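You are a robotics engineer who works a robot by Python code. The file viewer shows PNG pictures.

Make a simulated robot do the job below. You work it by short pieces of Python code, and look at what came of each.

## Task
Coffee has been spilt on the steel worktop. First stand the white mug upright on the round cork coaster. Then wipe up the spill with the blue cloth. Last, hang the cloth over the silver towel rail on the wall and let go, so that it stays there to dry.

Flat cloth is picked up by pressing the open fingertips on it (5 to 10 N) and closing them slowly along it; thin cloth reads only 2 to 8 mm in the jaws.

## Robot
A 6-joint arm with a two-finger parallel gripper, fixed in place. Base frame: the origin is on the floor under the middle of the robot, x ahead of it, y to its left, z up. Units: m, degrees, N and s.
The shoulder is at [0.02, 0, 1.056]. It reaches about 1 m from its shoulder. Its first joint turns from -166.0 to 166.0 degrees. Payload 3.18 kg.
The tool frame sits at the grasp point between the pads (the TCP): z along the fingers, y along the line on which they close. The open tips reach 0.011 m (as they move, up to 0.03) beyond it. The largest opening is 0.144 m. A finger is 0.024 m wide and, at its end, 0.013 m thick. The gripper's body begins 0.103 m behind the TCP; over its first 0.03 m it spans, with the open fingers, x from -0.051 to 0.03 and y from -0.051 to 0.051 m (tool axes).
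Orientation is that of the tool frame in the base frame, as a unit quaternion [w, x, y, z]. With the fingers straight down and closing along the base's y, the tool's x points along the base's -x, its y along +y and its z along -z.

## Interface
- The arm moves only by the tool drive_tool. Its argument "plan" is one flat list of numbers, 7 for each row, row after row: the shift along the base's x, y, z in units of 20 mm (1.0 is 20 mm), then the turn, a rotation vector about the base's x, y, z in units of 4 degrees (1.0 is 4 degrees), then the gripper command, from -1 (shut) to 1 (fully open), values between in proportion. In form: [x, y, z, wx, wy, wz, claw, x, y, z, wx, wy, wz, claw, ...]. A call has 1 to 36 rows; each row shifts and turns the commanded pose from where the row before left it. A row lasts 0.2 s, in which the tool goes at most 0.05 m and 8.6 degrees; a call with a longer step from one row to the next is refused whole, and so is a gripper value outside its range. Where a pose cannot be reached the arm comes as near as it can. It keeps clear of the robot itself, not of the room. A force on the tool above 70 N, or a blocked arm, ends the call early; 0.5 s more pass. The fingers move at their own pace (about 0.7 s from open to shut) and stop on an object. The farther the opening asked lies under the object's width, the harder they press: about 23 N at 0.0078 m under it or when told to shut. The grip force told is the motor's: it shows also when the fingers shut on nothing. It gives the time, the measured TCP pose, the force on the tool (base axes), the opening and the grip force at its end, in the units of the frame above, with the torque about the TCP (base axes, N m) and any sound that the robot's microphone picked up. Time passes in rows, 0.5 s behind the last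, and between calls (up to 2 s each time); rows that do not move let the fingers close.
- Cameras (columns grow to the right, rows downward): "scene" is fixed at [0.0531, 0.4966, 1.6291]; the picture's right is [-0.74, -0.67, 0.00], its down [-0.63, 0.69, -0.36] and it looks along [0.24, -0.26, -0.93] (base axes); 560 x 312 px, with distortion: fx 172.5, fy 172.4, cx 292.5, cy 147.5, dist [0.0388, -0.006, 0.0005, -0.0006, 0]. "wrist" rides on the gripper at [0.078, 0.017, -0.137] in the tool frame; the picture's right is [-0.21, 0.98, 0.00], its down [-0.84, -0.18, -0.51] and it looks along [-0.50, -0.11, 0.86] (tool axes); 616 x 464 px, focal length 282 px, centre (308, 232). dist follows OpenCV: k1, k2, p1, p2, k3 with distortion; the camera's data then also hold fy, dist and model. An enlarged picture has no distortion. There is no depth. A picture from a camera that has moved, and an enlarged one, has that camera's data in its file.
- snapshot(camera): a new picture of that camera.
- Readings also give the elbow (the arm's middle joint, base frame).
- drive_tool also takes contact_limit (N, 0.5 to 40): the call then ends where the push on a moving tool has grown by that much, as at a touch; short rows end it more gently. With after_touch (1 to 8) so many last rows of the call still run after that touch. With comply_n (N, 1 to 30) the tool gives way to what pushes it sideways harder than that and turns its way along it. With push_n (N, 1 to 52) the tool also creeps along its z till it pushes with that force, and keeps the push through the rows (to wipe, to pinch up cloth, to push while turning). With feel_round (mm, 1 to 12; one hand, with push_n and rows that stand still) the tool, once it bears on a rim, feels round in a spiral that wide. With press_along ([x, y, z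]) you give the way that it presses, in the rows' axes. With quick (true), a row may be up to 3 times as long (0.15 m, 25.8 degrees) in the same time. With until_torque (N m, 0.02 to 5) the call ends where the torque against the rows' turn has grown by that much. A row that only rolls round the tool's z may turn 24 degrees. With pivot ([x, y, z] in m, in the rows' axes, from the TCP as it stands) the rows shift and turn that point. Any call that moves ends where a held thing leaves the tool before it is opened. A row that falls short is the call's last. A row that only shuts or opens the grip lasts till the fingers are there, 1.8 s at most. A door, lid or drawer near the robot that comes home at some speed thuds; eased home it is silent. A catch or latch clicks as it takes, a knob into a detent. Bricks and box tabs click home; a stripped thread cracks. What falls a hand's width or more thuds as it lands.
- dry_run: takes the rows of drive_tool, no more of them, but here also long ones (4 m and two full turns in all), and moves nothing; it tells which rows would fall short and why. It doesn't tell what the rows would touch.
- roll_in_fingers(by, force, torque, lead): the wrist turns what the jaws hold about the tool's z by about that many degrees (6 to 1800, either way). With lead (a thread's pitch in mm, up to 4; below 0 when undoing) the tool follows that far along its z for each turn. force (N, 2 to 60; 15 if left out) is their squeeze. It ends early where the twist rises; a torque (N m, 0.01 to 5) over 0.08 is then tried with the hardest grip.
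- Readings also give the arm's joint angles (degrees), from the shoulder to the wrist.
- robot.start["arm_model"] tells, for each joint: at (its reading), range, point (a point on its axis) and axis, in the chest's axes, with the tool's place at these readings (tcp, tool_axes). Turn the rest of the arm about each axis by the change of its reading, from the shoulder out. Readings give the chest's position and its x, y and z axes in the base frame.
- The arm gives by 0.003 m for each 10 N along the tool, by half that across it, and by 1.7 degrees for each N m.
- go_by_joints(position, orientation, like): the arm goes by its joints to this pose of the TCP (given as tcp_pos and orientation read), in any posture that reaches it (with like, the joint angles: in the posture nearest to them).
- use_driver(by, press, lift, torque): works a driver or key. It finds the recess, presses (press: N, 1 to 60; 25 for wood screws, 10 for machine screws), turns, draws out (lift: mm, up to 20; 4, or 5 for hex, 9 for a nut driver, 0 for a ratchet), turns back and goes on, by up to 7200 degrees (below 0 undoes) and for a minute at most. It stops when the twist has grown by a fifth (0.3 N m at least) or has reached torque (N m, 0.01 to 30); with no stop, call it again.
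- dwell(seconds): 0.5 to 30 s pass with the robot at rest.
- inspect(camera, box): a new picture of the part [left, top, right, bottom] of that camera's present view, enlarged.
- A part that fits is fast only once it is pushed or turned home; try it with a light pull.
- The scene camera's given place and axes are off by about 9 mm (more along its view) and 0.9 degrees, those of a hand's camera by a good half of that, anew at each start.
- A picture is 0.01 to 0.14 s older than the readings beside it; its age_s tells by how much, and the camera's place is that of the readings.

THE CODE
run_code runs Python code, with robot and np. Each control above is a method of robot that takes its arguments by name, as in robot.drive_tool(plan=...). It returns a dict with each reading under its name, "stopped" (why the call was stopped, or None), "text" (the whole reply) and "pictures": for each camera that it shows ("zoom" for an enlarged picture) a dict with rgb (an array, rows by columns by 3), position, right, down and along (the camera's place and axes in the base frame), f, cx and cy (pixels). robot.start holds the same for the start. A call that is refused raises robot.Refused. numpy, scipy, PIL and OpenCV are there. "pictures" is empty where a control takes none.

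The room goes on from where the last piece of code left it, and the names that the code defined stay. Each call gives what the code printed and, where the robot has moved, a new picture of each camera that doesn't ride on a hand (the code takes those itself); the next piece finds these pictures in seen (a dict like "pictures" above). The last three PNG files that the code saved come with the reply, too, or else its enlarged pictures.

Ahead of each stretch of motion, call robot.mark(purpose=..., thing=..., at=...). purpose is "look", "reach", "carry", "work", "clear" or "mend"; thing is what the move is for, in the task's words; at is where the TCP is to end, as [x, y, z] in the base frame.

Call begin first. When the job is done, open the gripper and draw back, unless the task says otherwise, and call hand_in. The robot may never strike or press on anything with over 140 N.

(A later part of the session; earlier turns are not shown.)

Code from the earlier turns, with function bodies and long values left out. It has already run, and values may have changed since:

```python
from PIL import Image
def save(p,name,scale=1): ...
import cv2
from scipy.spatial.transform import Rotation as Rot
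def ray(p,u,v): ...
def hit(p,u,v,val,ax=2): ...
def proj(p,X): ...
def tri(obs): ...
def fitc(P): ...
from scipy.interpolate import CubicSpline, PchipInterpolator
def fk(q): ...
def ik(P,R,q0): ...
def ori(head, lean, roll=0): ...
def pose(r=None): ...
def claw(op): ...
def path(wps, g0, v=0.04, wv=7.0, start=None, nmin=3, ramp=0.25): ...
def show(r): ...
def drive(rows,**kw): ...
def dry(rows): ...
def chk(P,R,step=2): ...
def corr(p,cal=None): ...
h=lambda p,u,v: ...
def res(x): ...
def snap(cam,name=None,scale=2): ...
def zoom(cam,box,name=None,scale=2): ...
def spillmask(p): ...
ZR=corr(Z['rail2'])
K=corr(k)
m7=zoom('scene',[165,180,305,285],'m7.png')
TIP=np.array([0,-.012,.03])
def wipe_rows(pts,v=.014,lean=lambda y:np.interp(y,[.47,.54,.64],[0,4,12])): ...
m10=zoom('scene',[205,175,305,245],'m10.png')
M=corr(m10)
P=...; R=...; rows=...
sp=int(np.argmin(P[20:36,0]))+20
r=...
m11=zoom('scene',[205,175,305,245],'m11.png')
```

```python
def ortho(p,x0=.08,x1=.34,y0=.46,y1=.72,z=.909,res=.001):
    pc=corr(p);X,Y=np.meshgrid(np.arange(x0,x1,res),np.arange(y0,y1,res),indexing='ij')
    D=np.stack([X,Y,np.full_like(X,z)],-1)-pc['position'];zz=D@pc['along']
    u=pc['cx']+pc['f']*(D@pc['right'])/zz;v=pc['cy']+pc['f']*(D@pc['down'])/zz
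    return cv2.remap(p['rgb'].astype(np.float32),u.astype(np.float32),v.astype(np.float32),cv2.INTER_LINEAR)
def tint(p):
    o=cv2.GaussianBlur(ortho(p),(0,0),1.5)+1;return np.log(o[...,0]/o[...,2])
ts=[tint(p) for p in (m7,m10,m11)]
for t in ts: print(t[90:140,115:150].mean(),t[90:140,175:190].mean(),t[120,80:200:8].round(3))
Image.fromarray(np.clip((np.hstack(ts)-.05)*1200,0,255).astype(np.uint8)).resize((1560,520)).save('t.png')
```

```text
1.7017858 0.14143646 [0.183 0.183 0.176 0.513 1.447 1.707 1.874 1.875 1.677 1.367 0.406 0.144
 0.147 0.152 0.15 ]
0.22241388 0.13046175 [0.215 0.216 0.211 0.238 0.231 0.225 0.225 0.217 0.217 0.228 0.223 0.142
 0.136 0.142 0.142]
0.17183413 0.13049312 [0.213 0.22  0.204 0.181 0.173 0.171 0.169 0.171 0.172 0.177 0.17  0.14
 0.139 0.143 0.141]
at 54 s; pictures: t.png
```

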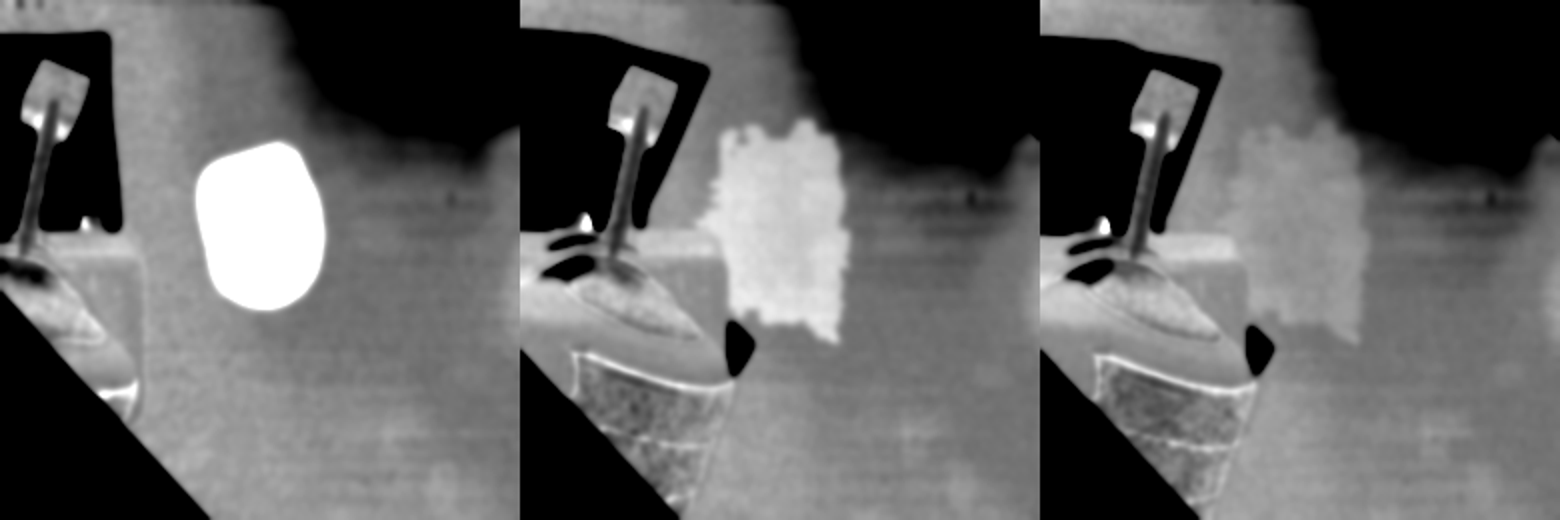

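```python
rows,P,R=wipe_rows([(.165,.575),(.243,.60),(.152,.618),(.243,.635),(.16,.652),(.235,.655),(.165,.635),(.2,.58),(.197,.485)],v=.017,lean=lambda y:np.interp(y,[.47,.54,.66],[0,4,13.5]))
print(len(rows))
robot.mark(purpose='work',thing='coffee spill, with the blue cloth',at=[float(a) for a in P[-1]])
sp=int(np.argmin(P[24:36,0]))+24
r=drive(rows[:sp],push_n=9,press_along=[0,0,-1])
if not r['stopped']: r=drive(rows[sp:],push_n=9,press_along=[0,0,-1])
w15=snap('wrist','w15.png');m12=zoom('scene',[205,175,305,245],'m12.png')
ts=[tint(p) for p in (m10,m11,m12)]
for t in ts: print(t[90:140,115:150].mean(),t[90:140,175:190].mean(),t[120,80:200:8].round(3))
Image.fromarray(np.clip((np.hstack(ts)-.05)*1200,0,255).astype(np.uint8)).resize((1560,520)).save('t.png')
```

```text
46
{'time': 59.8, 'tcp_pos': [0.1622, 0.6563, 0.9419], 'orientation': [0.008, 0.002, 0.994, 0.105], 'contact_force': [3.0, -0.7, 10.4], 'torque': [-0.1, -0.08, 0.0], 'opening': 0.0084, 'grip_force': 10.0, 'joint angles': [-77.1, 43.4, 0.0, 72.8, 2.2, 52.0, 76.0], 'stopped': None}
{'time': 64.2, 'tcp_pos': [0.1978, 0.4981, 0.9407], 'orientation': [0.0, -0.002, 1.0, 0.007], 'contact_force': [-0.8, 3.7, 9.2], 'torque': [0.09, 0.0, 0.01], 'opening': 0.0084, 'grip_force': 10.9, 'joint angles': [-70.1, 30.4, 0.0, 96.1, 0.4, 52.8, 69.8], 'stopped': None}
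0.22241388 0.13046175 [0.215 0.216 0.211 0.238 0.231 0.225 0.225 0.217 0.217 0.228 0.223 0.142
 0.136 0.142 0.142]
0.17183413 0.13049312 [0.213 0.22  0.204 0.181 0.173 0.171 0.169 0.171 0.172 0.177 0.17  0.14
 0.139 0.143 0.141]
0.14891449 0.13044618 [0.212 0.208 0.19  0.157 0.149 0.149 0.149 0.151 0.149 0.151 0.147 0.137
 0.139 0.143 0.141]
at 64 s; pictures: scene, w15.png, m12.png, t.png
```

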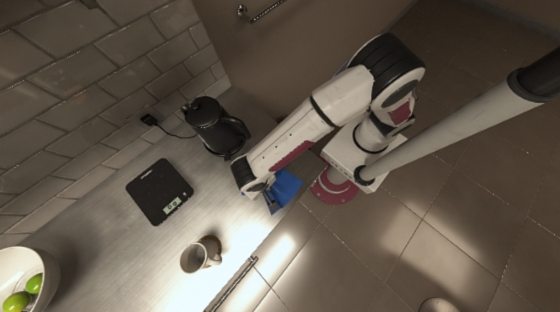

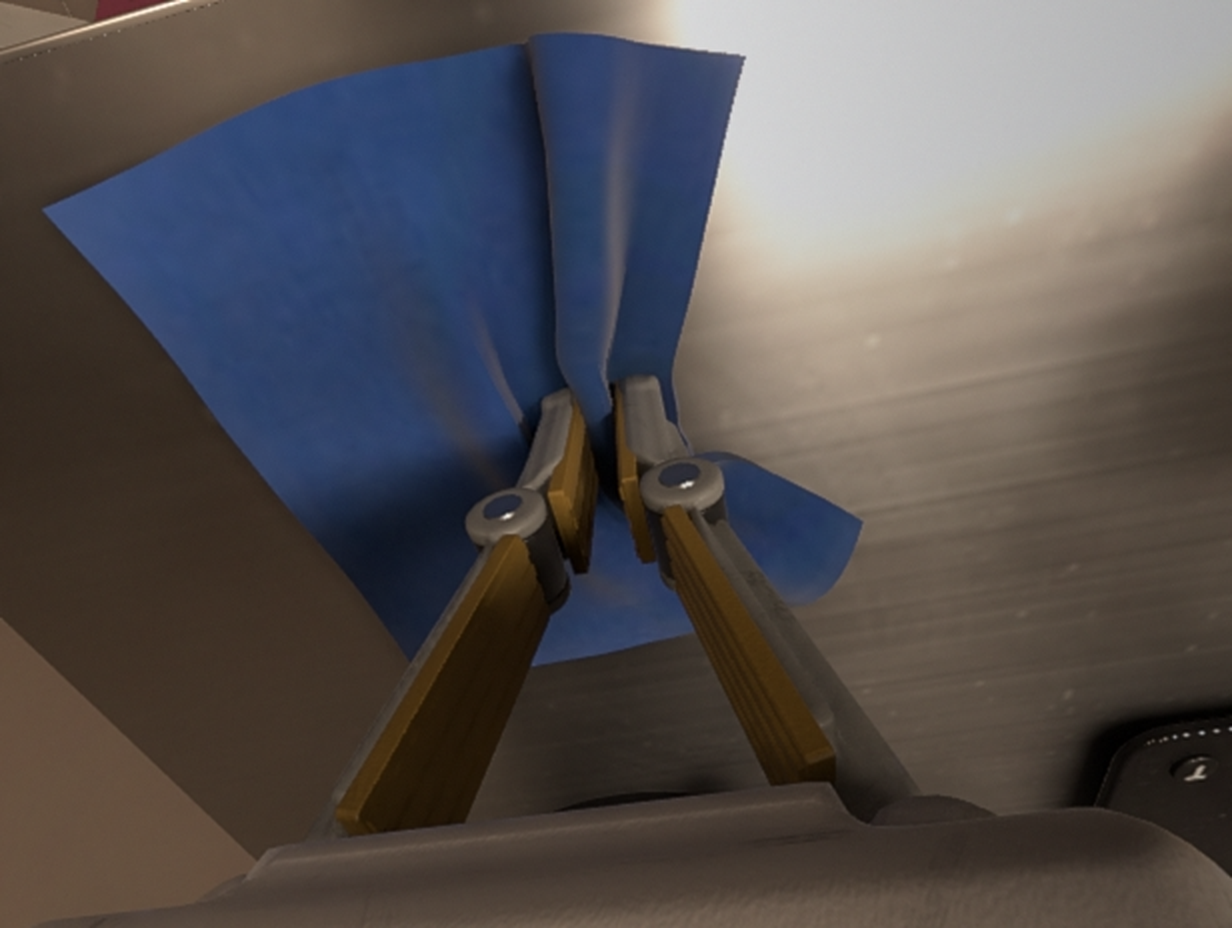

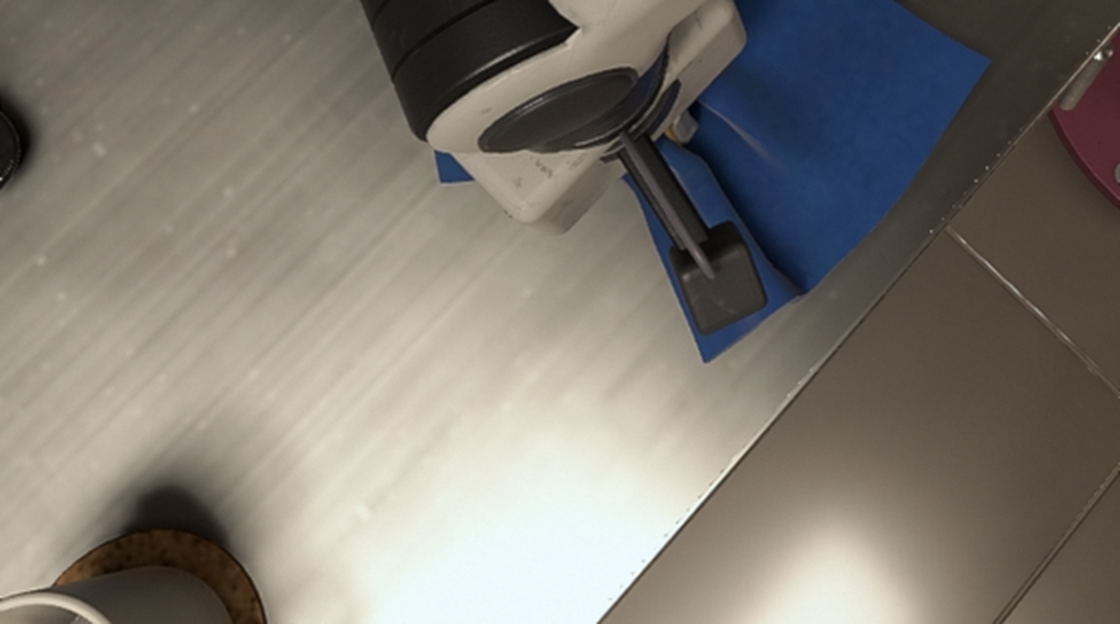

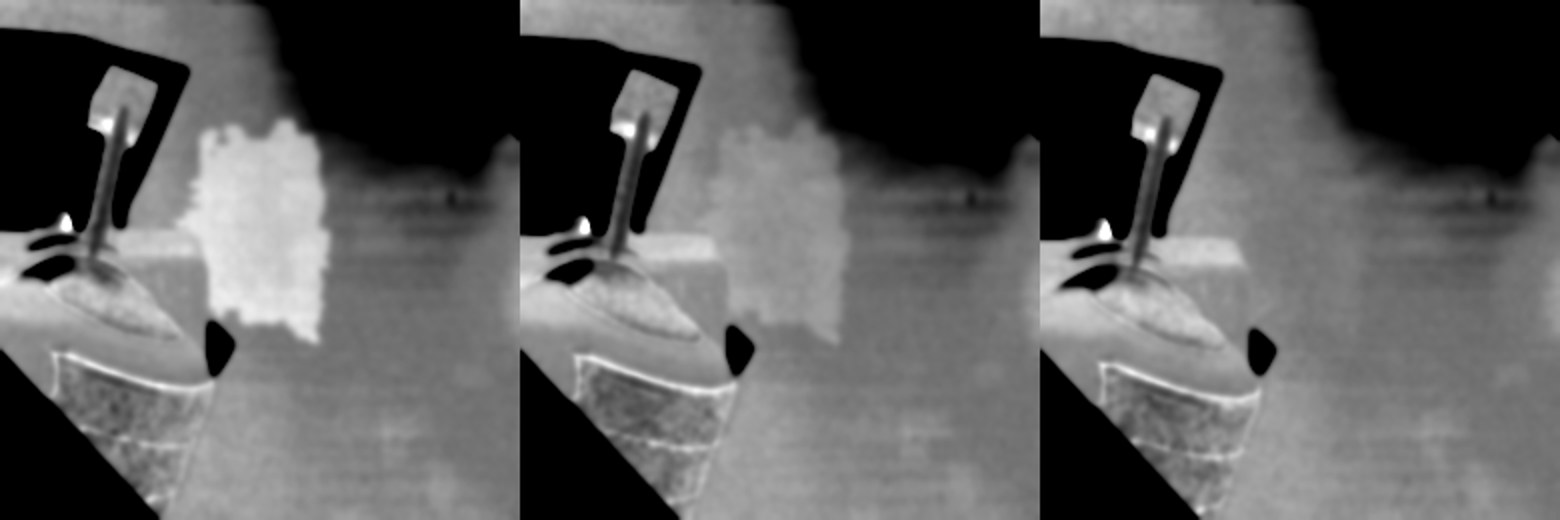

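```python
for l in (30,35,40,45,50):
    print(l,[ik(np.array([.64,-.05,z]),ori(0,l,90),[0,10,0,100,0,30,-90]) for z in (1.25,1.35)])
rows,P,R=path([([.20,.485,.985],ori(75,8,-75),-1),([.222,.42,1.10],ori(64,24,-64),-1),([.26,.33,1.19],ori(54,35,-54),-1)],-1,v=0.03,ramp=0.25)
chk(P,R,2)
robot.mark(purpose='carry',thing='blue cloth to the towel rail',at=[.60,-.05,1.19])
r=drive(rows)
w16=snap('wrist','w16.png');m13=zoom('scene',[190,100,360,240],'m13.png')
```

```text
30 [(array([  5.8,  14. ,   0. ,  76.5,   3.4,  55. , -96.7]), 0.0858), (array([  5.6,  10.1,   0. ,  71.3,   3.1,  55. , -96. ]), 0.2566)]
35 [(array([  6.1,  14. ,   0. ,  75.9,   4.3,  55. , -97.4]), 0.0049), (array([  5.9,  10.2,   0. ,  70.6,   3.8,  55. , -96.5]), 0.1756)]
40 [(array([  6.3,  11.2,   0. ,  82.1,   5.6,  47.1, -98.7]), 0.0), (array([  6.2,  10.2,   0. ,  70. ,   4.7,  55. , -97.1]), 0.0947)]
45 [(array([   6.6,    8.5,    0. ,   88.2,    7.5,   38.7, -100.5]), 0.0), (array([  6.6,  10.3,   0. ,  69.3,   5.6,  55. , -97.8]), 0.0138)]
50 [(array([   6.8,    6.3,    0. ,   93.9,   10.4,   30.4, -103.4]), 0.0), (array([  6.8,   7.6,   0. ,  75.2,   7.1,  47.6, -99.2]), 0.0)]
0 [0.1978 0.4981 0.9407] [-70.2  30.4   0.   96.1   0.3  52.8  69.8] 0.0
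2 [0.1983 0.4939 0.9573] [-69.9  27.2   0.   98.6   0.6  50.8  69.4] 0.0
4 [0.2019 0.477  1.0045] [-68.9  18.2   0.  104.9   0.5  46.4  68.6] 0.0
6 [0.2112 0.4492 1.0569] [-67.1   8.3   0.  110.6  -0.5  43.5  67.5] 0.0
8 [0.2233 0.4166 1.1045] [-64.2  -1.1   0.  115.4  -0.5  41.2  64.5] 0.0
10 [0.2383 0.3793 1.147 ] [-60.9  -8.9   0.  117.7  -2.   42.   62. ] 0.0
12 [0.2542 0.3429 1.1798] [-56.1 -15.4   0.  119.3  -1.   42.5  56.6] 0.0
14 [0.26 0.33 1.19] [-54.  -17.4   0.  119.9   0.   42.6  53.9] 0.0
{'time': 67.5, 'tcp_pos': [0.2615, 0.3286, 1.1854], 'orientation': [0.173, 0.002, 0.956, 0.236], 'contact_force': [-0.7, -0.2, -0.7], 'torque': [-0.02, 0.0, -0.01], 'opening': 0.0084, 'grip_force': 10.6, 'joint angles': [-53.9, -17.0, 0.0, 119.9, -0.4, 43.2, 54.4], 'stopped': None}
at 68 s; pictures: scene, w16.png, m13.png
```

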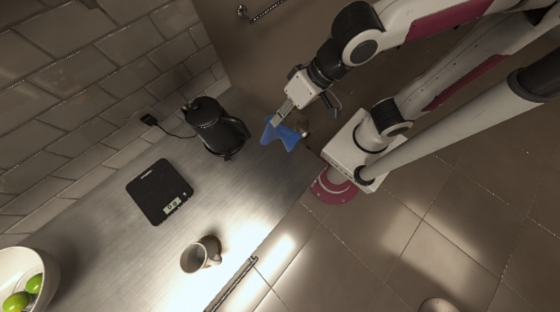

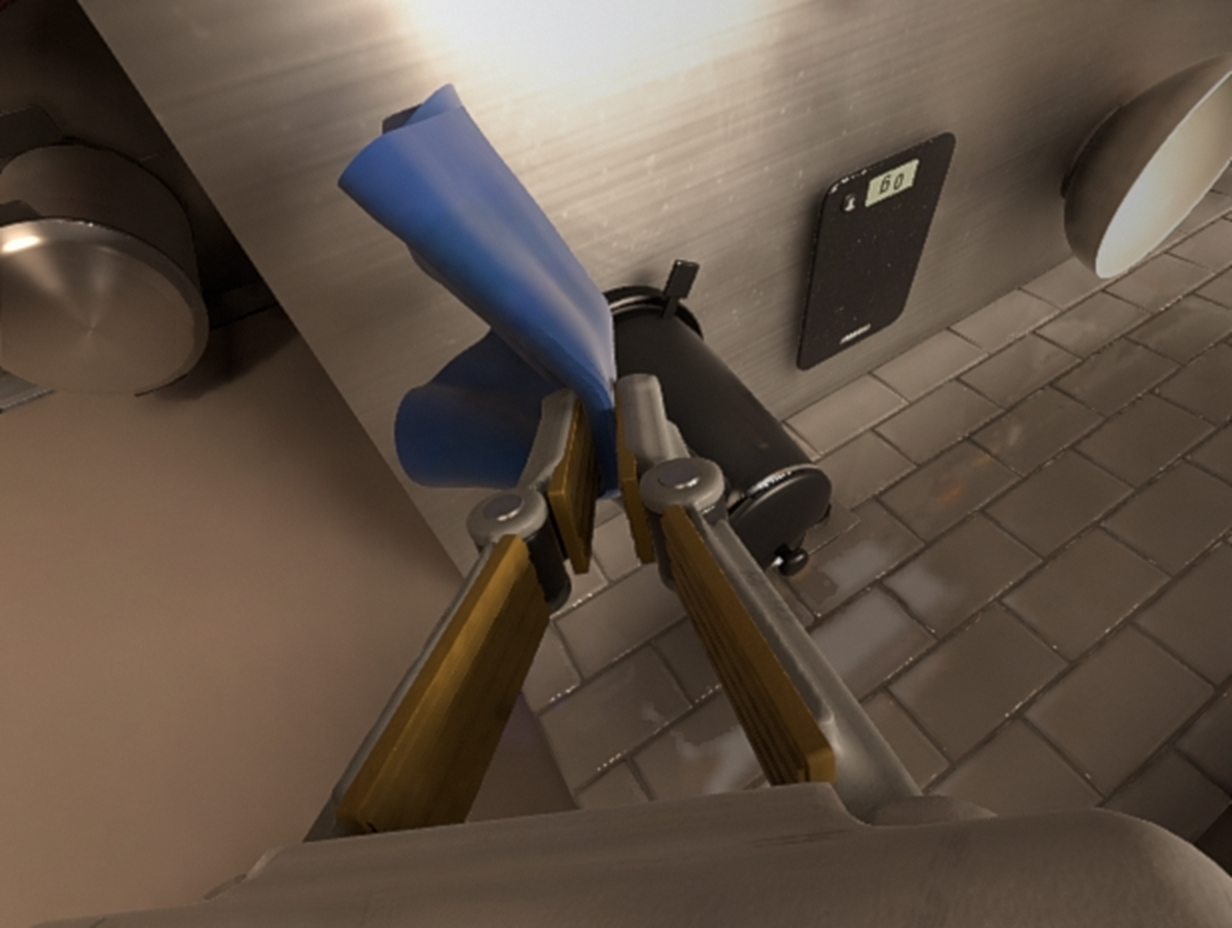

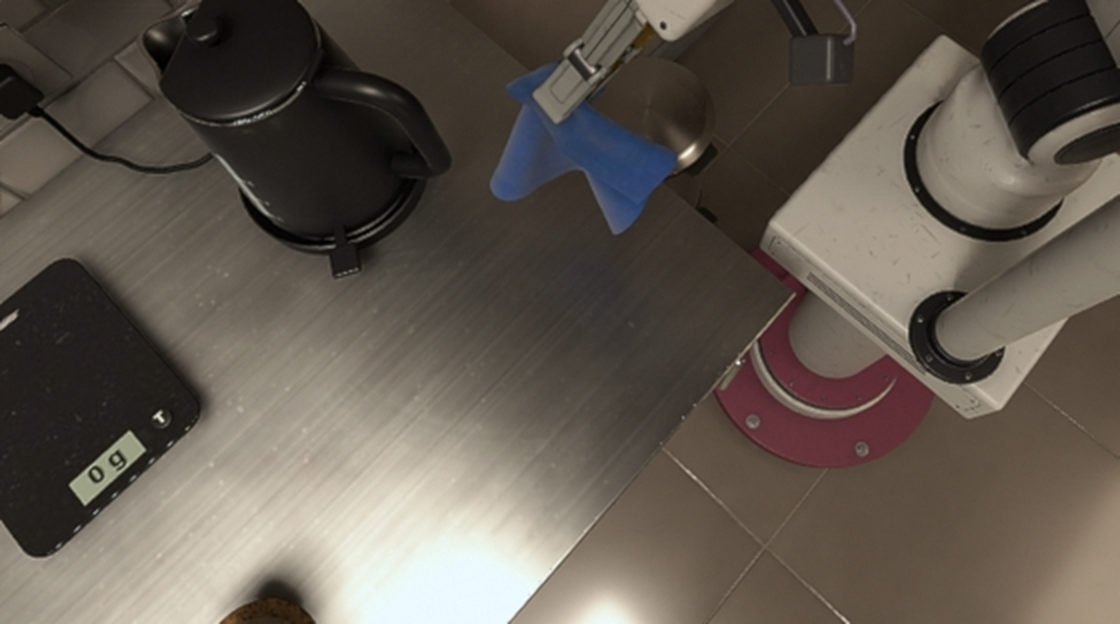

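```python
m14=zoom('scene',[245,108,315,158],'m14.png')
w17=zoom('wrist',[130,30,380,260],'w17.png')
```

```text
at 70 s; pictures: m14.png, w17.png
```

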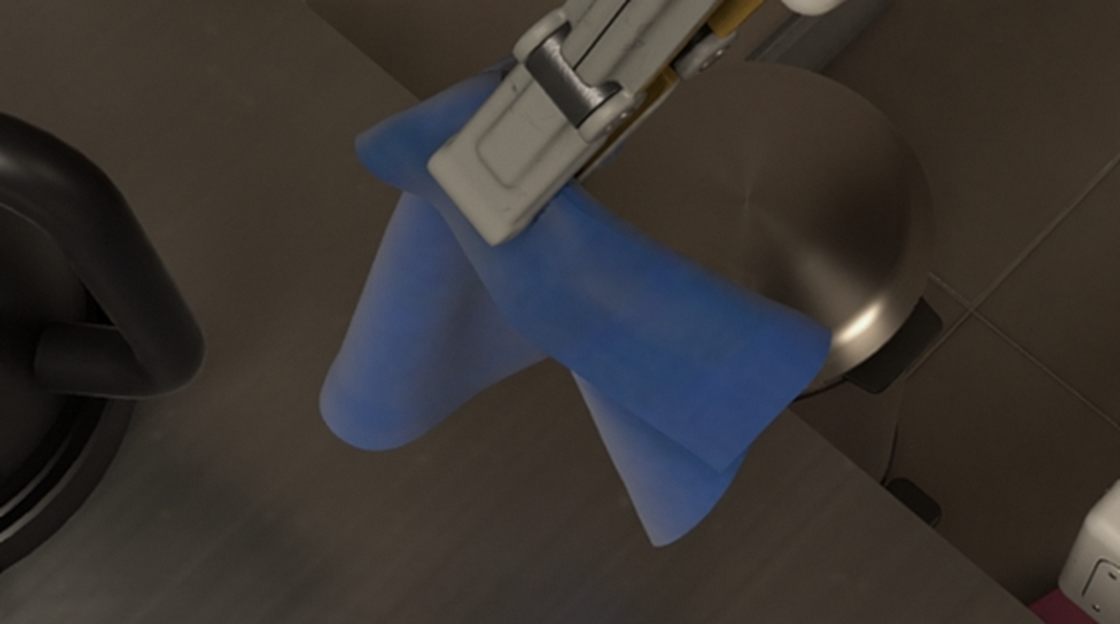

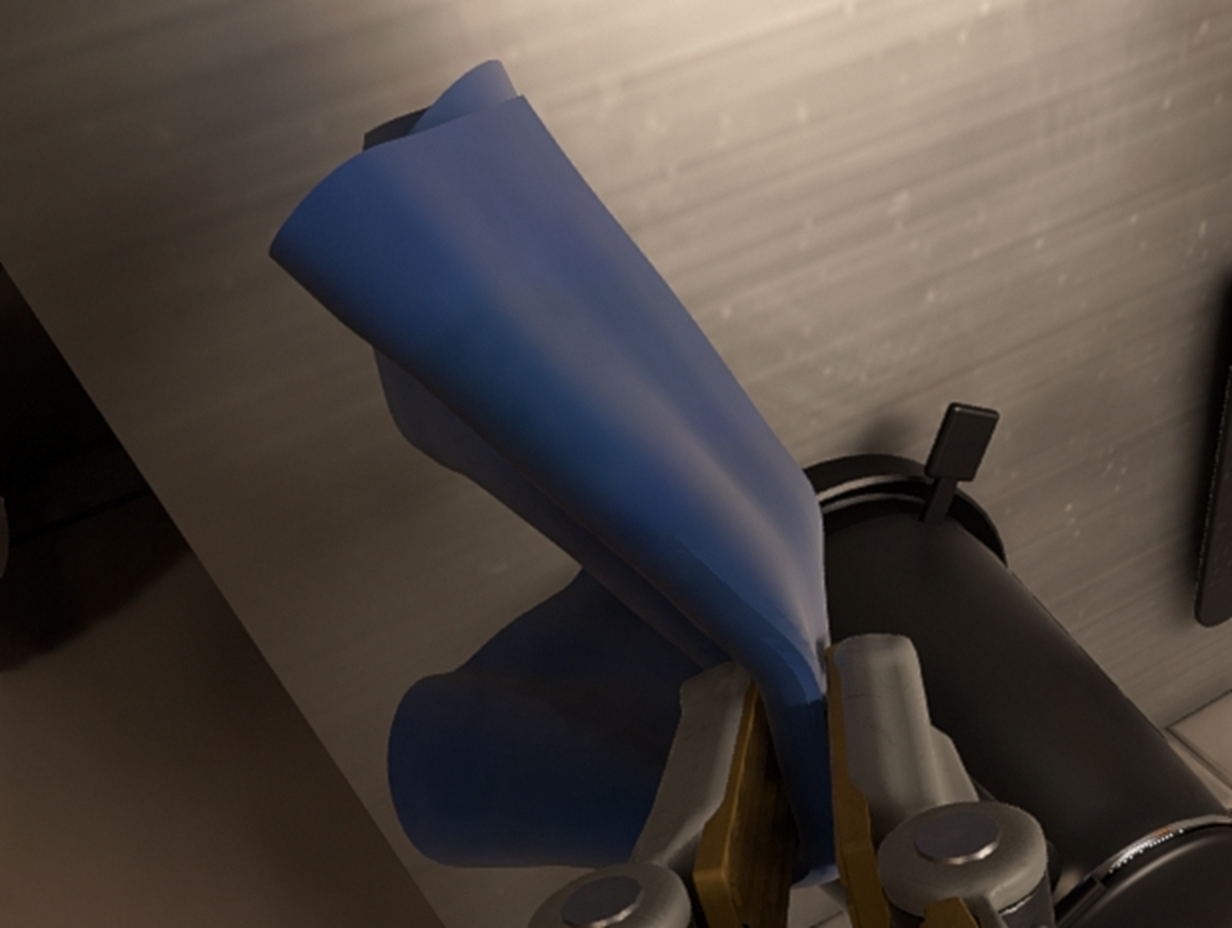

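```python
W=corr(w17);M=corr(m14);P0,Rr=pose();tip=P0+Rr.apply([0,0,.03]);print('tip',tip,Rr.as_matrix().T)
for n,a,b in [('flap',(524,97),(720,470)),('cone1',(495,60),(658,545)),('ridge',(271,252),(830,335)),('c2a',(400,800),(370,440)),('c2b',(400,800),(360,150)),('c2c',(400,760),(490,70)),('c2d',(600,570),(370,440)),('c2e',(700,600),(370,440)),('c2f',(390,760),(615,155))]:
    X,e=tri([h(W,*a),h(M,*b)]);print(n,X-tip,round(np.linalg.norm(X-tip),3),np.round(e,4))
for L in (.11,.13,.15):
    for b in [(370,440),(550,358),(360,150)]:
        o,d=ray(M,b[0]/2,b[1]/2);v=o-tip;t=-v@d+np.sqrt((v@d)**2-v@v+L*L);X=o+t*d;print(L,b,X-tip,proj(W,X)*2)
    for a in [(390,760),(440,865),(460,675),(365,135),(410,440)]:
        o,d=ray(W,a[0]/2,a[1]/2);v=o-tip;q=(v@d)**2-v@v+L*L
        if q>0: t=-v@d+np.sqrt(q);X=o+t*d;print(L,'w',a,X-tip,proj(M,X)*2)
print('tip check',proj(M,P0+Rr.apply([.012,.016,.03]))*2,proj(M,P0+Rr.apply([-.012,.016,.03]))*2)
```

```text
tip [0.2715 0.3421 1.1605] [[-0.9401  0.0855 -0.33  ]
 [-0.0779  0.8886  0.4521]
 [ 0.3319  0.4507 -0.8287]]
flap [-0.0753  0.0001 -0.0574] 0.095 [0.0003 0.0003]
cone1 [-0.0645  0.0123 -0.1127] 0.13 [0.0013 0.0013]
ridge [-0.0753 -0.0401 -0.0371] 0.093 [0.0013 0.0013]
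c2a [ 0.0281 -0.0084 -0.0871] 0.092 [0.0586 0.0586]
c2b [ 0.1583 -0.0643 -0.2198] 0.278 [0.0144 0.0144]
c2c [ 0.0826 -0.0662 -0.1257] 0.164 [0.0059 0.0059]
c2d [ 0.0607  0.0218 -0.1709] 0.183 [0.0192 0.0192]
c2e [ 0.0373  0.0318 -0.1114] 0.122 [0.0207 0.0207]
c2f [ 0.0146 -0.0555 -0.0604] 0.083 [0.0067 0.0067]
0.11 (370, 440) [ 0.0135  0.0475 -0.0983] [780.2377 427.6391]
0.11 (550, 358) [-0.0016 -0.0078 -0.1097] [516.8161 439.0071]
0.11 (360, 150) [ 0.0734 -0.0098 -0.0814] [649.2964 762.2189]
0.11 w (390, 760) [ 0.0391 -0.0617 -0.0822] [572.6697 106.1369]
0.11 w (440, 865) [ 0.0592 -0.0633 -0.0678] [522.4755  34.317 ]
0.11 w (460, 675) [ 0.0367 -0.0405 -0.0955] [530.7349 181.455 ]
0.11 w (365, 135) [-0.0693 -0.018  -0.0835] [748.1269 445.7102]
0.11 w (410, 440) [-0.012  -0.0285 -0.1056] [624.9898 326.2708]
0.13 (370, 440) [ 0.0227  0.0433 -0.1205] [727.4076 430.3354]
0.13 (550, 358) [ 0.0058 -0.0133 -0.1292] [475.3411 441.1858]
0.13 (360, 150) [ 0.0828 -0.0152 -0.099 ] [611.776  756.0581]
0.13 w (390, 760) [ 0.0539 -0.0629 -0.1002] [543.7441 106.4281]
0.13 w (440, 865) [ 0.0753 -0.0646 -0.084 ] [491.1844  30.7156]
0.13 w (460, 675) [ 0.0502 -0.0398 -0.1131] [502.1452 185.5019]
0.13 w (365, 135) [-0.0608 -0.0134 -0.1141] [713.8872 479.2367]
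0.13 w (410, 440) [-0.001  -0.0266 -0.1273] [596.896  339.5947]
0.15 (370, 440) [ 0.0313  0.0394 -0.1413] [683.9579 432.553 ]
0.15 (550, 358) [ 0.013  -0.0187 -0.1483] [439.4295 443.0722]
0.15 (360, 150) [ 0.0922 -0.0204 -0.1165] [578.5264 750.5986]
0.15 w (390, 760) [ 0.068  -0.0641 -0.1173] [517.7923 106.6893]
0.15 w (440, 865) [ 0.0908 -0.0659 -0.0995] [462.8832  27.4584]
0.15 w (460, 675) [ 0.0632 -0.0392 -0.1303] [476.0122 189.2011]
0.15 w (365, 135) [-0.0537 -0.0096 -0.1397] [687.6625 504.9151]
0.15 w (410, 440) [ 0.0093 -0.0248 -0.1476] [572.2019 351.3063]
tip check [480.2175 250.0094] [415.0789 170.7942]
at 70 s; pictures: none, as the robot has not moved
```

```python
rows,P,R=path([([.36,.21,1.275],ori(33,43,-5),-1),([.455,.07,1.345],ori(11,50,48),-1),([.535,-.06,1.375],ori(0,53,90),-1)],-1,v=0.035,wv=6,ramp=0.25)
chk(P,R,3);dry(rows)
robot.mark(purpose='carry',thing='blue cloth to the towel rail',at=[.60,-.06,1.19])
r=drive(rows)
w18=snap('wrist','w18.png');m15=zoom('scene',[215,0,345,73],'m15.png')
```

```text
0 [0.2615 0.3286 1.1854] [-53.7 -16.9   0.  119.8  -0.1  43.1  54. ] 0.0
3 [0.2732 0.3155 1.1968] [-51.6 -17.7   0.  118.7  -0.9  44.6  49.2] 0.0
6 [0.3075 0.276  1.2291] [-44.8 -20.1   0.  115.9  -2.   47.5  33.5] 0.0
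9 [0.3538 0.2182 1.2699] [-32.6 -22.7   0.  113.5   1.1  47.1   6.2] 0.0
12 [0.3958 0.16   1.3044] [-22.5 -21.5   0.  107.8   1.2  50.  -17. ] 0.0
15 [0.435  0.1009 1.3336] [-12.9 -20.    0.  103.7   1.7  49.  -39.8] 0.0
18 [0.474  0.0402 1.354 ] [ -2.5 -16.7   0.   99.4   5.9  47.5 -65.6] 0.0
21 [ 0.5106 -0.0191  1.3686] [  6.  -11.8   0.   93.7   9.6  47.5 -89.5] 0.0
24 [ 0.5311 -0.0534  1.3742] [  10.4   -8.9    0.    90.9   11.9   46.4 -102.9] 0.0
26 [ 0.535 -0.06   1.375] [  11.2   -8.4    0.    90.5   12.4   46.1 -105.5] 0.0
every row is in reach
{'time': 75.2, 'tcp_pos': [0.5337, -0.0606, 1.3765], 'orientation': [-0.315, 0.633, -0.633, 0.315], 'contact_force': [0.0, 0.0, -0.7], 'torque': [-0.01, 0.0, -0.03], 'opening': 0.0059, 'grip_force': 5.3, 'joint angles': [11.3, -8.5, 0.0, 90.4, 12.4, 46.4, -105.5], 'stopped': None}
at 76 s; pictures: scene, w18.png, m15.png
```

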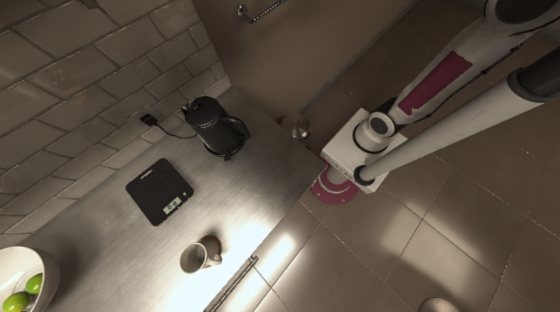

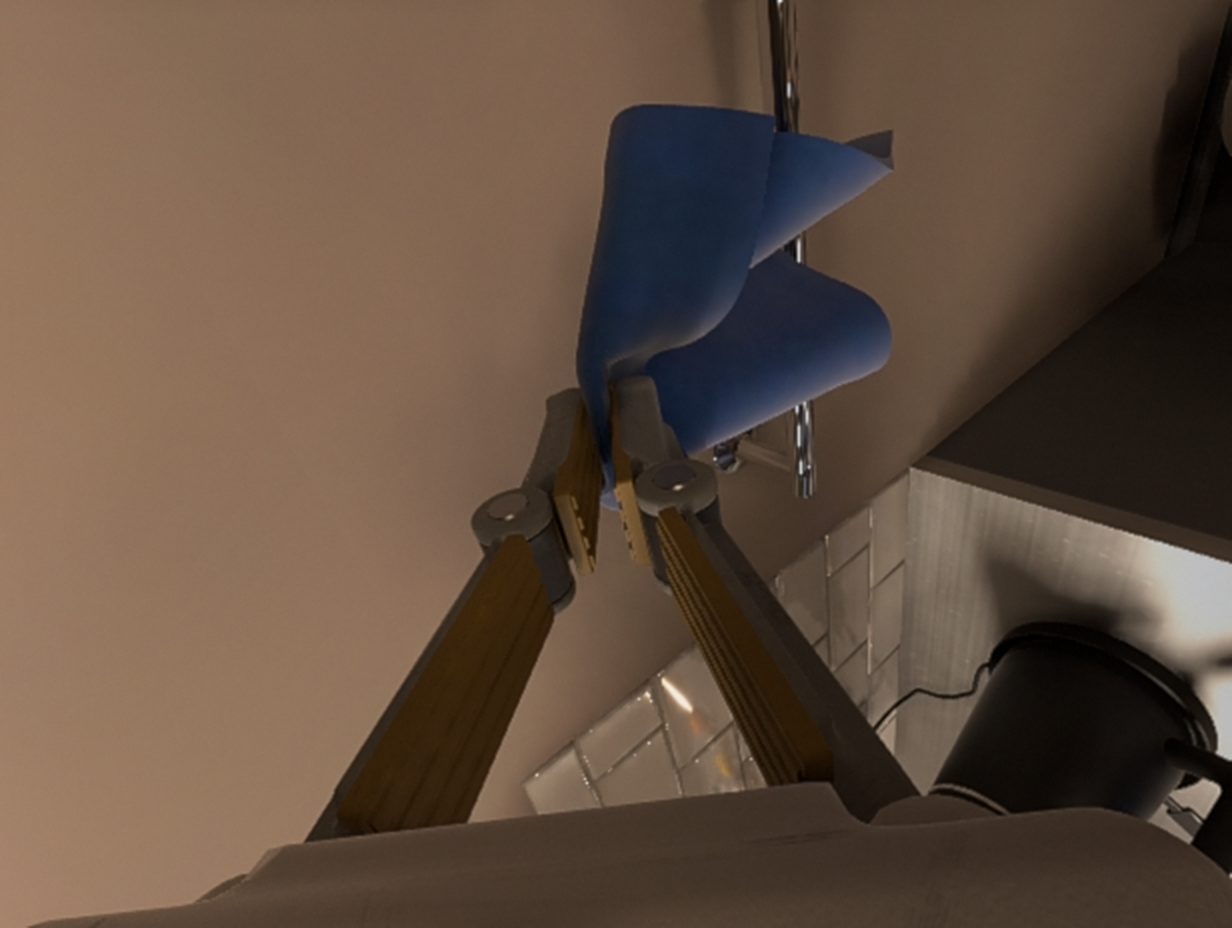

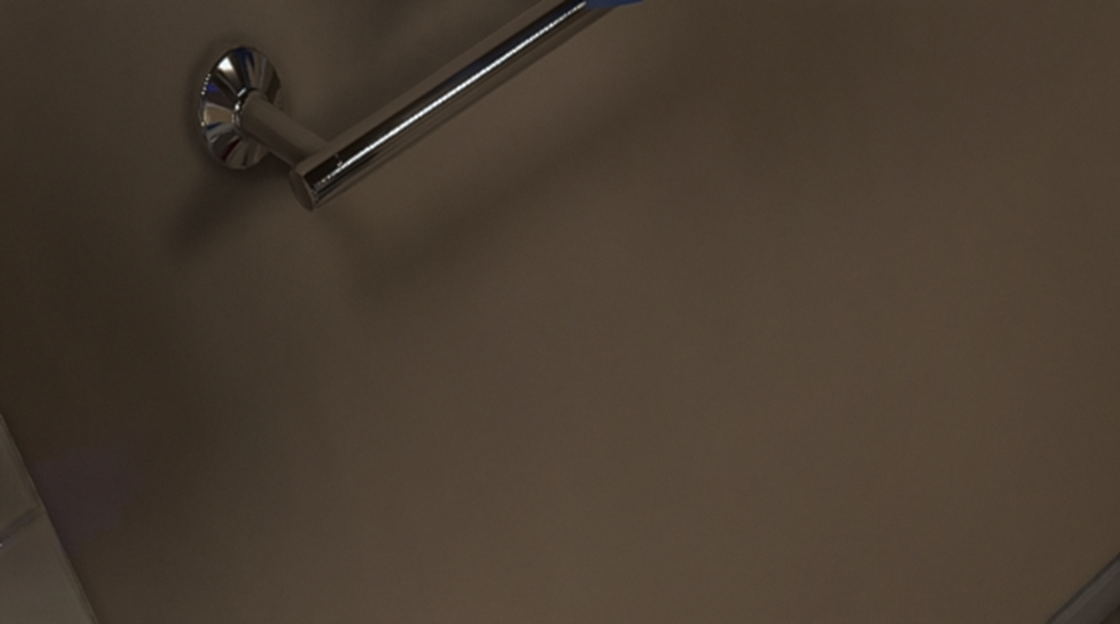

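```python
w19=zoom('wrist',[250,170,430,290],'w19.png')
w20=snap('wrist','w20.png')
W=corr(w18);P0,Rr=pose();tip=P0+Rr.apply([0,0,.03]);print('tip',tip,W['position'])
print('rail end',tri([h(W,806,493),h(ZR,358,437)]))
print('flange',tri([h(W,725,450),h(ZR,215,250)]))
print('counter corner',tri([h(W,912,467),h(K,690,10)]),hit(W,912/2,467/2,.909), hit(W,897/2,740/2,.909))
print('rail',[hit(W,u/2,v/2,1.17) for u,v in [(777,0),(781,100),(802,420),(806,493)]])
for L in (.095,.13,.16):
    for a in [(890,170),(893,130),(891,335),(773,118),(625,108),(790,255)]:
        o,d=ray(W,a[0]/2,a[1]/2);v=o-tip;q=(v@d)**2-v@v+L*L
        if q>0: t=-v@d+np.sqrt(q);X=o+t*d;print(L,'w',a,X-tip,proj(corr(m15),X)*2)
```

```text
tip [ 0.5576 -0.0606  1.3584] [ 0.4185 -0.1328  1.4396]
rail end (array([0.6321, 0.1047, 1.174 ]), [np.float64(0.0007778795093163526), np.float64(0.0007778795093165001)])
flange (array([0.6965, 0.0871, 1.1772]), [np.float64(0.004345627744409811), np.float64(0.004345627744409822)])
counter corner (array([0.6978, 0.2482, 0.9044]), [np.float64(0.0025650747459413977), np.float64(0.0025650747459413504)]) [0.6981 0.2466 0.909 ] [0.6967 0.7462 0.909 ]
rail [array([ 0.6361, -0.1713,  1.17  ]), array([ 0.637 , -0.1314,  1.17  ]), array([0.6344, 0.0495, 1.17  ]), array([0.6343, 0.1077, 1.17  ])]
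0.095 w (891, 335) [-0.0423 -0.0002 -0.0851] [ 767.7893 -150.8477]
0.095 w (773, 118) [-0.0182 -0.0676 -0.0642] [ 838.8874 -317.4157]
0.095 w (625, 108) [ 0.0238 -0.0793 -0.0466] [ 780.2386 -430.69  ]
0.095 w (790, 255) [ 0.0013 -0.0226 -0.0923] [ 721.8606 -196.1775]
0.13 w (890, 170) [-0.0191 -0.0432 -0.1211] [ 788.4655 -111.2165]
0.13 w (893, 130) [-0.0232 -0.0557 -0.1152] [ 816.6329 -137.6616]
0.13 w (891, 335) [-0.0176  0.0182 -0.1275] [687.2039 -28.1551]
0.13 w (773, 118) [ 0.0199 -0.0662 -0.1101] [ 756.4658 -204.1064]
0.13 w (625, 108) [ 0.0645 -0.0811 -0.0785] [ 703.6313 -358.1409]
0.13 w (790, 255) [ 0.0287 -0.0129 -0.1261] [ 656.1262 -110.9017]
0.16 w (890, 170) [ 0.0012 -0.0383 -0.1553] [740.9406 -31.2663]
0.16 w (893, 130) [-0.002  -0.0526 -0.1511] [768.4193 -54.1312]
0.16 w (891, 335) [-0.0004  0.0309 -0.157 ] [637.2205  47.9456]
0.16 w (773, 118) [ 0.0442 -0.0653 -0.1392] [ 710.7749 -141.2926]
0.16 w (625, 108) [ 0.093  -0.0823 -0.1009] [ 655.6555 -312.7067]
0.16 w (790, 255) [ 0.0497 -0.0055 -0.152 ] [610.6556 -51.9138]
at 78 s; pictures: w19.png, w20.png
```

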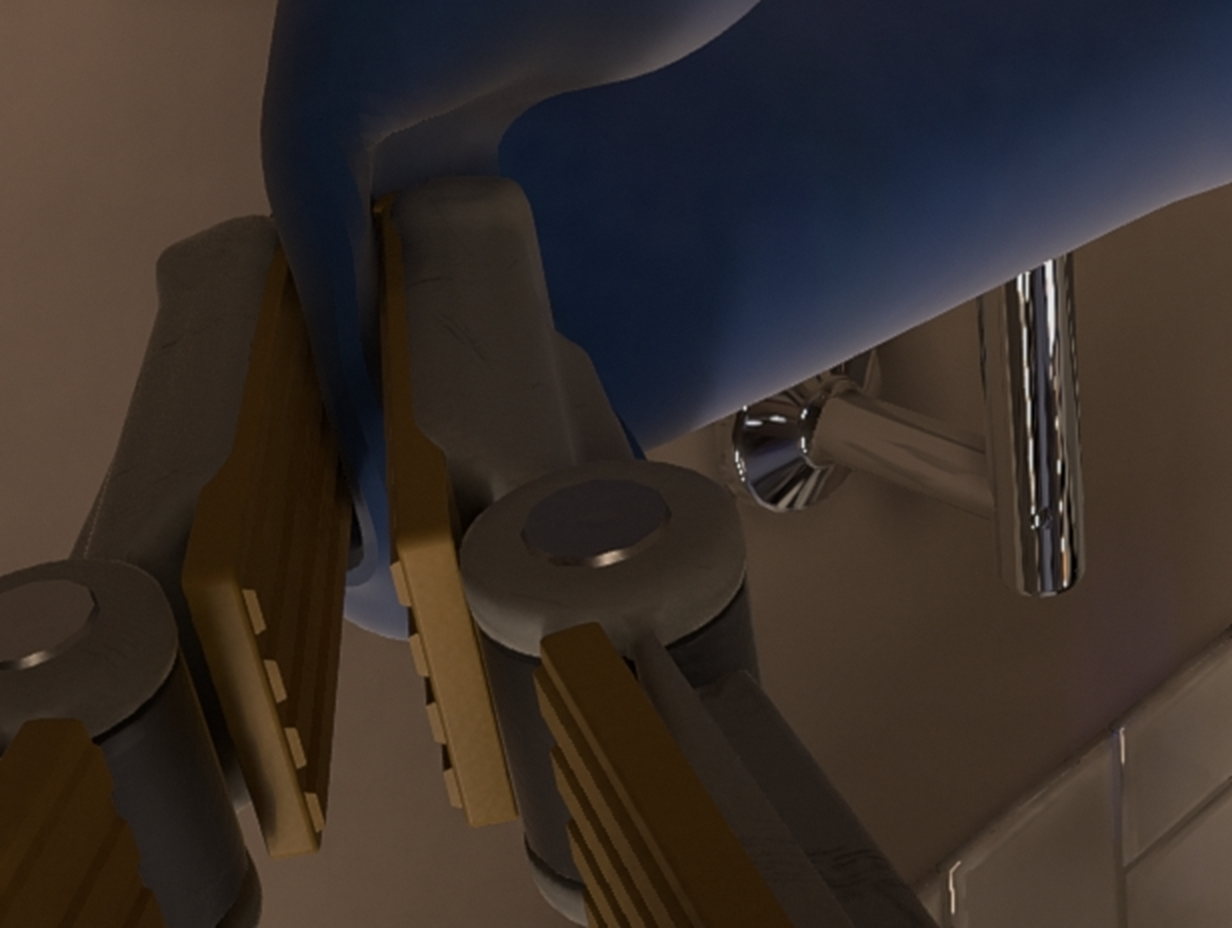

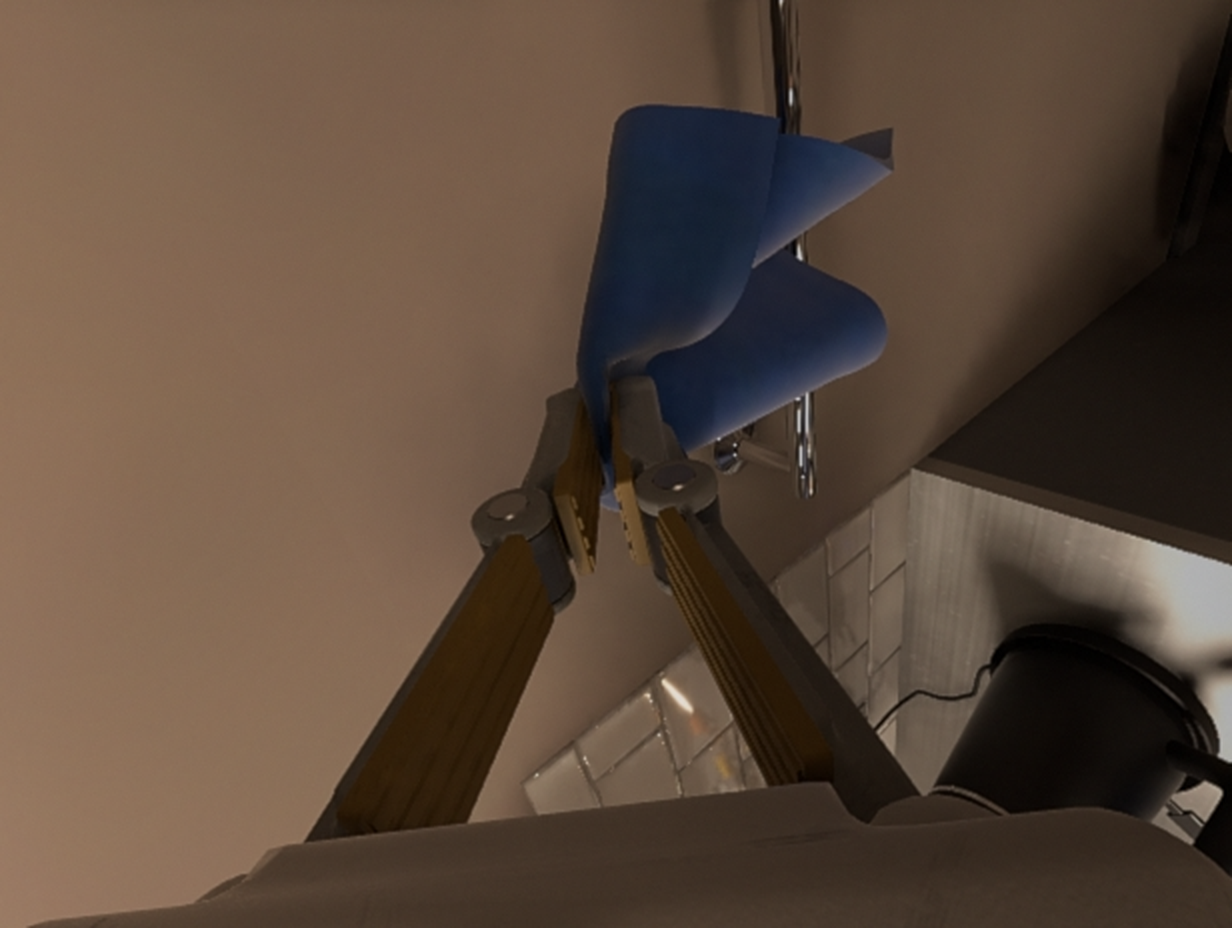

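```python
def tipwp(x,z,lean,y=-.055,g=-1):
    R=ori(0,lean,90);return (np.array([x,y,z])-R.apply([0,0,.03]),R,g)
rows,P,R=path([tipwp(.61,1.375,52,-.058),tipwp(.662,1.372,50),tipwp(.673,1.35,48),tipwp(.673,1.325,46)],-1,v=0.016,ramp=0.25)
chk(P,R,3)
r=drive(rows)
w21=snap('wrist','w21.png');m16=zoom('scene',[225,0,315,50],'m16.png')
```

```text
0 [ 0.5337 -0.0606  1.3765] [  11.4   -8.5    0.    90.2   12.5   46.6 -105.6] 0.0
3 [ 0.5515 -0.0598  1.3851] [  10.6   -5.4    0.    85.6   11.2   48.3 -104. ] 0.0
6 [ 0.5947 -0.0575  1.3934] [   8.9    1.8    0.    75.7    8.9   51.5 -101.2] 0.0
9 [ 0.6389 -0.055   1.3913] [  7.5   9.4   0.   65.7   7.   55.  -98.9] 0.0051
12 [ 0.6513 -0.055   1.3547] [  7.2  11.9   0.   66.7   6.3  55.  -98.6] 0.001
14 [ 0.6514 -0.055   1.3458] [  7.1  12.    0.   67.7   6.3  54.7 -98.6] 0.0
{'time': 83.3, 'tcp_pos': [0.6528, -0.0558, 1.3465], 'orientation': [-0.278, 0.651, -0.649, 0.277], 'contact_force': [0.1, 0.5, -1.1], 'torque': [-0.01, -0.04, 0.02], 'opening': 0.0059, 'grip_force': 5.5, 'joint angles': [7.4, 11.9, 0.0, 67.9, 6.8, 54.5, -99.1], 'stopped': None}
at 84 s; pictures: scene, w21.png, m16.png
```

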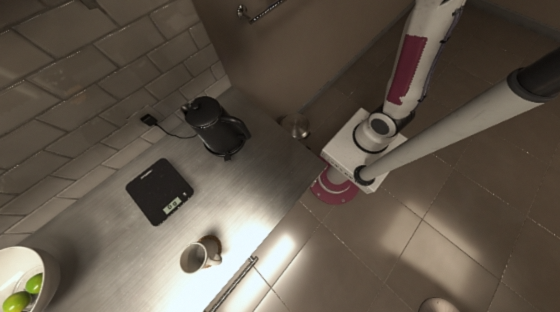

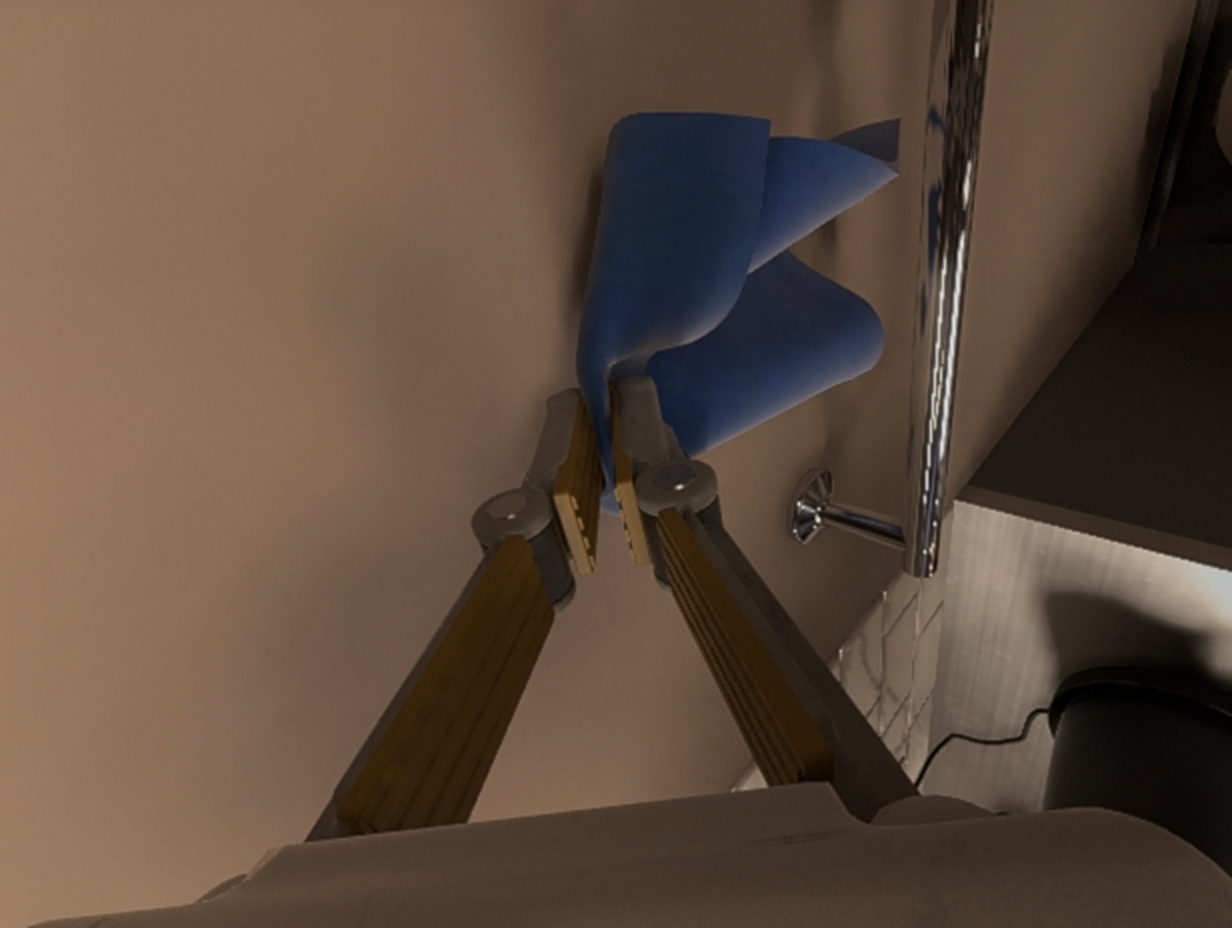

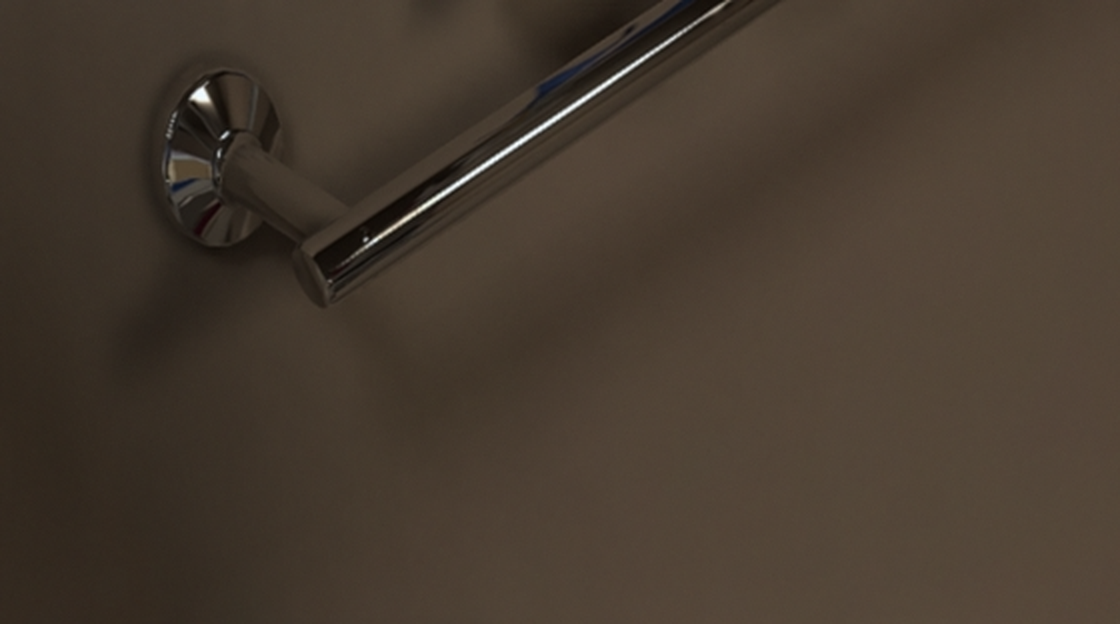

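```python
W=corr(w21);P0,Rr=pose();tip=P0+Rr.apply([0,0,.03]);print('tip',tip,W['position'])
print('rail end',tri([h(W,920,573),h(ZR,358,437),h(corr(w18),806,493)]))
print('flange',tri([h(W,810,506),h(ZR,215,250)]))
print('rail',[hit(W,u/2,v/2,1.173) for u,v in [(964,0),(940,300),(920,573)]])
for L in (.095,.13,.145,.16):
    for a in [(898,175),(899,119),(884,335),(770,121)]:
        o,d=ray(W,a[0]/2,a[1]/2);v=o-tip;q=(v@d)**2-v@v+L*L
        if q>0: t=-v@d+np.sqrt(q);X=o+t*d;print(L,'w',a,X,proj(corr(m16),X)*2)
```

```text
tip [ 0.6745 -0.0557  1.3257] [ 0.5435 -0.1293  1.4208]
rail end (array([0.6309, 0.1049, 1.1745]), [np.float64(0.0011095831958528694), np.float64(0.0012384410411128625), np.float64(0.0009084000144933192)])
flange (array([0.6953, 0.0854, 1.1724]), [np.float64(0.0003200949514301228), np.float64(0.0003200949514297662)])
rail [array([ 0.6308, -0.1424,  1.173 ]), array([ 0.631 , -0.0436,  1.173 ]), array([0.6303, 0.1063, 1.173 ])]
0.095 w (884, 335) [ 0.6202 -0.0576  1.2478] [ 700.4337 -246.7405]
0.095 w (770, 121) [ 0.6446 -0.1234  1.2661] [ 793.0518 -455.4245]
0.13 w (898, 175) [ 0.6341 -0.0979  1.2096] [ 765.7921 -167.0422]
0.13 w (899, 119) [ 0.6305 -0.115   1.2187] [ 810.9856 -222.3707]
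0.13 w (884, 335) [ 0.6408 -0.0384  1.2014] [618.4229 -58.2855]
0.13 w (770, 121) [ 0.6789 -0.1213  1.2136] [ 713.5302 -271.7382]
0.145 w (898, 175) [ 0.6425 -0.095   1.1899] [742.3589 -98.7846]
0.145 w (899, 119) [ 0.6397 -0.1134  1.1974] [ 787.6212 -148.8882]
0.145 w (884, 335) [ 0.648  -0.0317  1.1852] [592.2788   1.792 ]
0.145 w (770, 121) [ 0.6897 -0.1207  1.197 ] [ 691.044  -219.7975]
0.16 w (898, 175) [ 0.6503 -0.0923  1.1719] [722.1382 -39.8844]
0.16 w (899, 119) [ 0.6478 -0.1121  1.1784] [768.0541 -87.348 ]
0.16 w (884, 335) [ 0.6548 -0.0253  1.1699] [568.5039  56.425 ]
0.16 w (770, 121) [ 0.6999 -0.1201  1.1815] [ 670.9946 -173.4857]
at 84 s; pictures: none, as the robot has not moved
```

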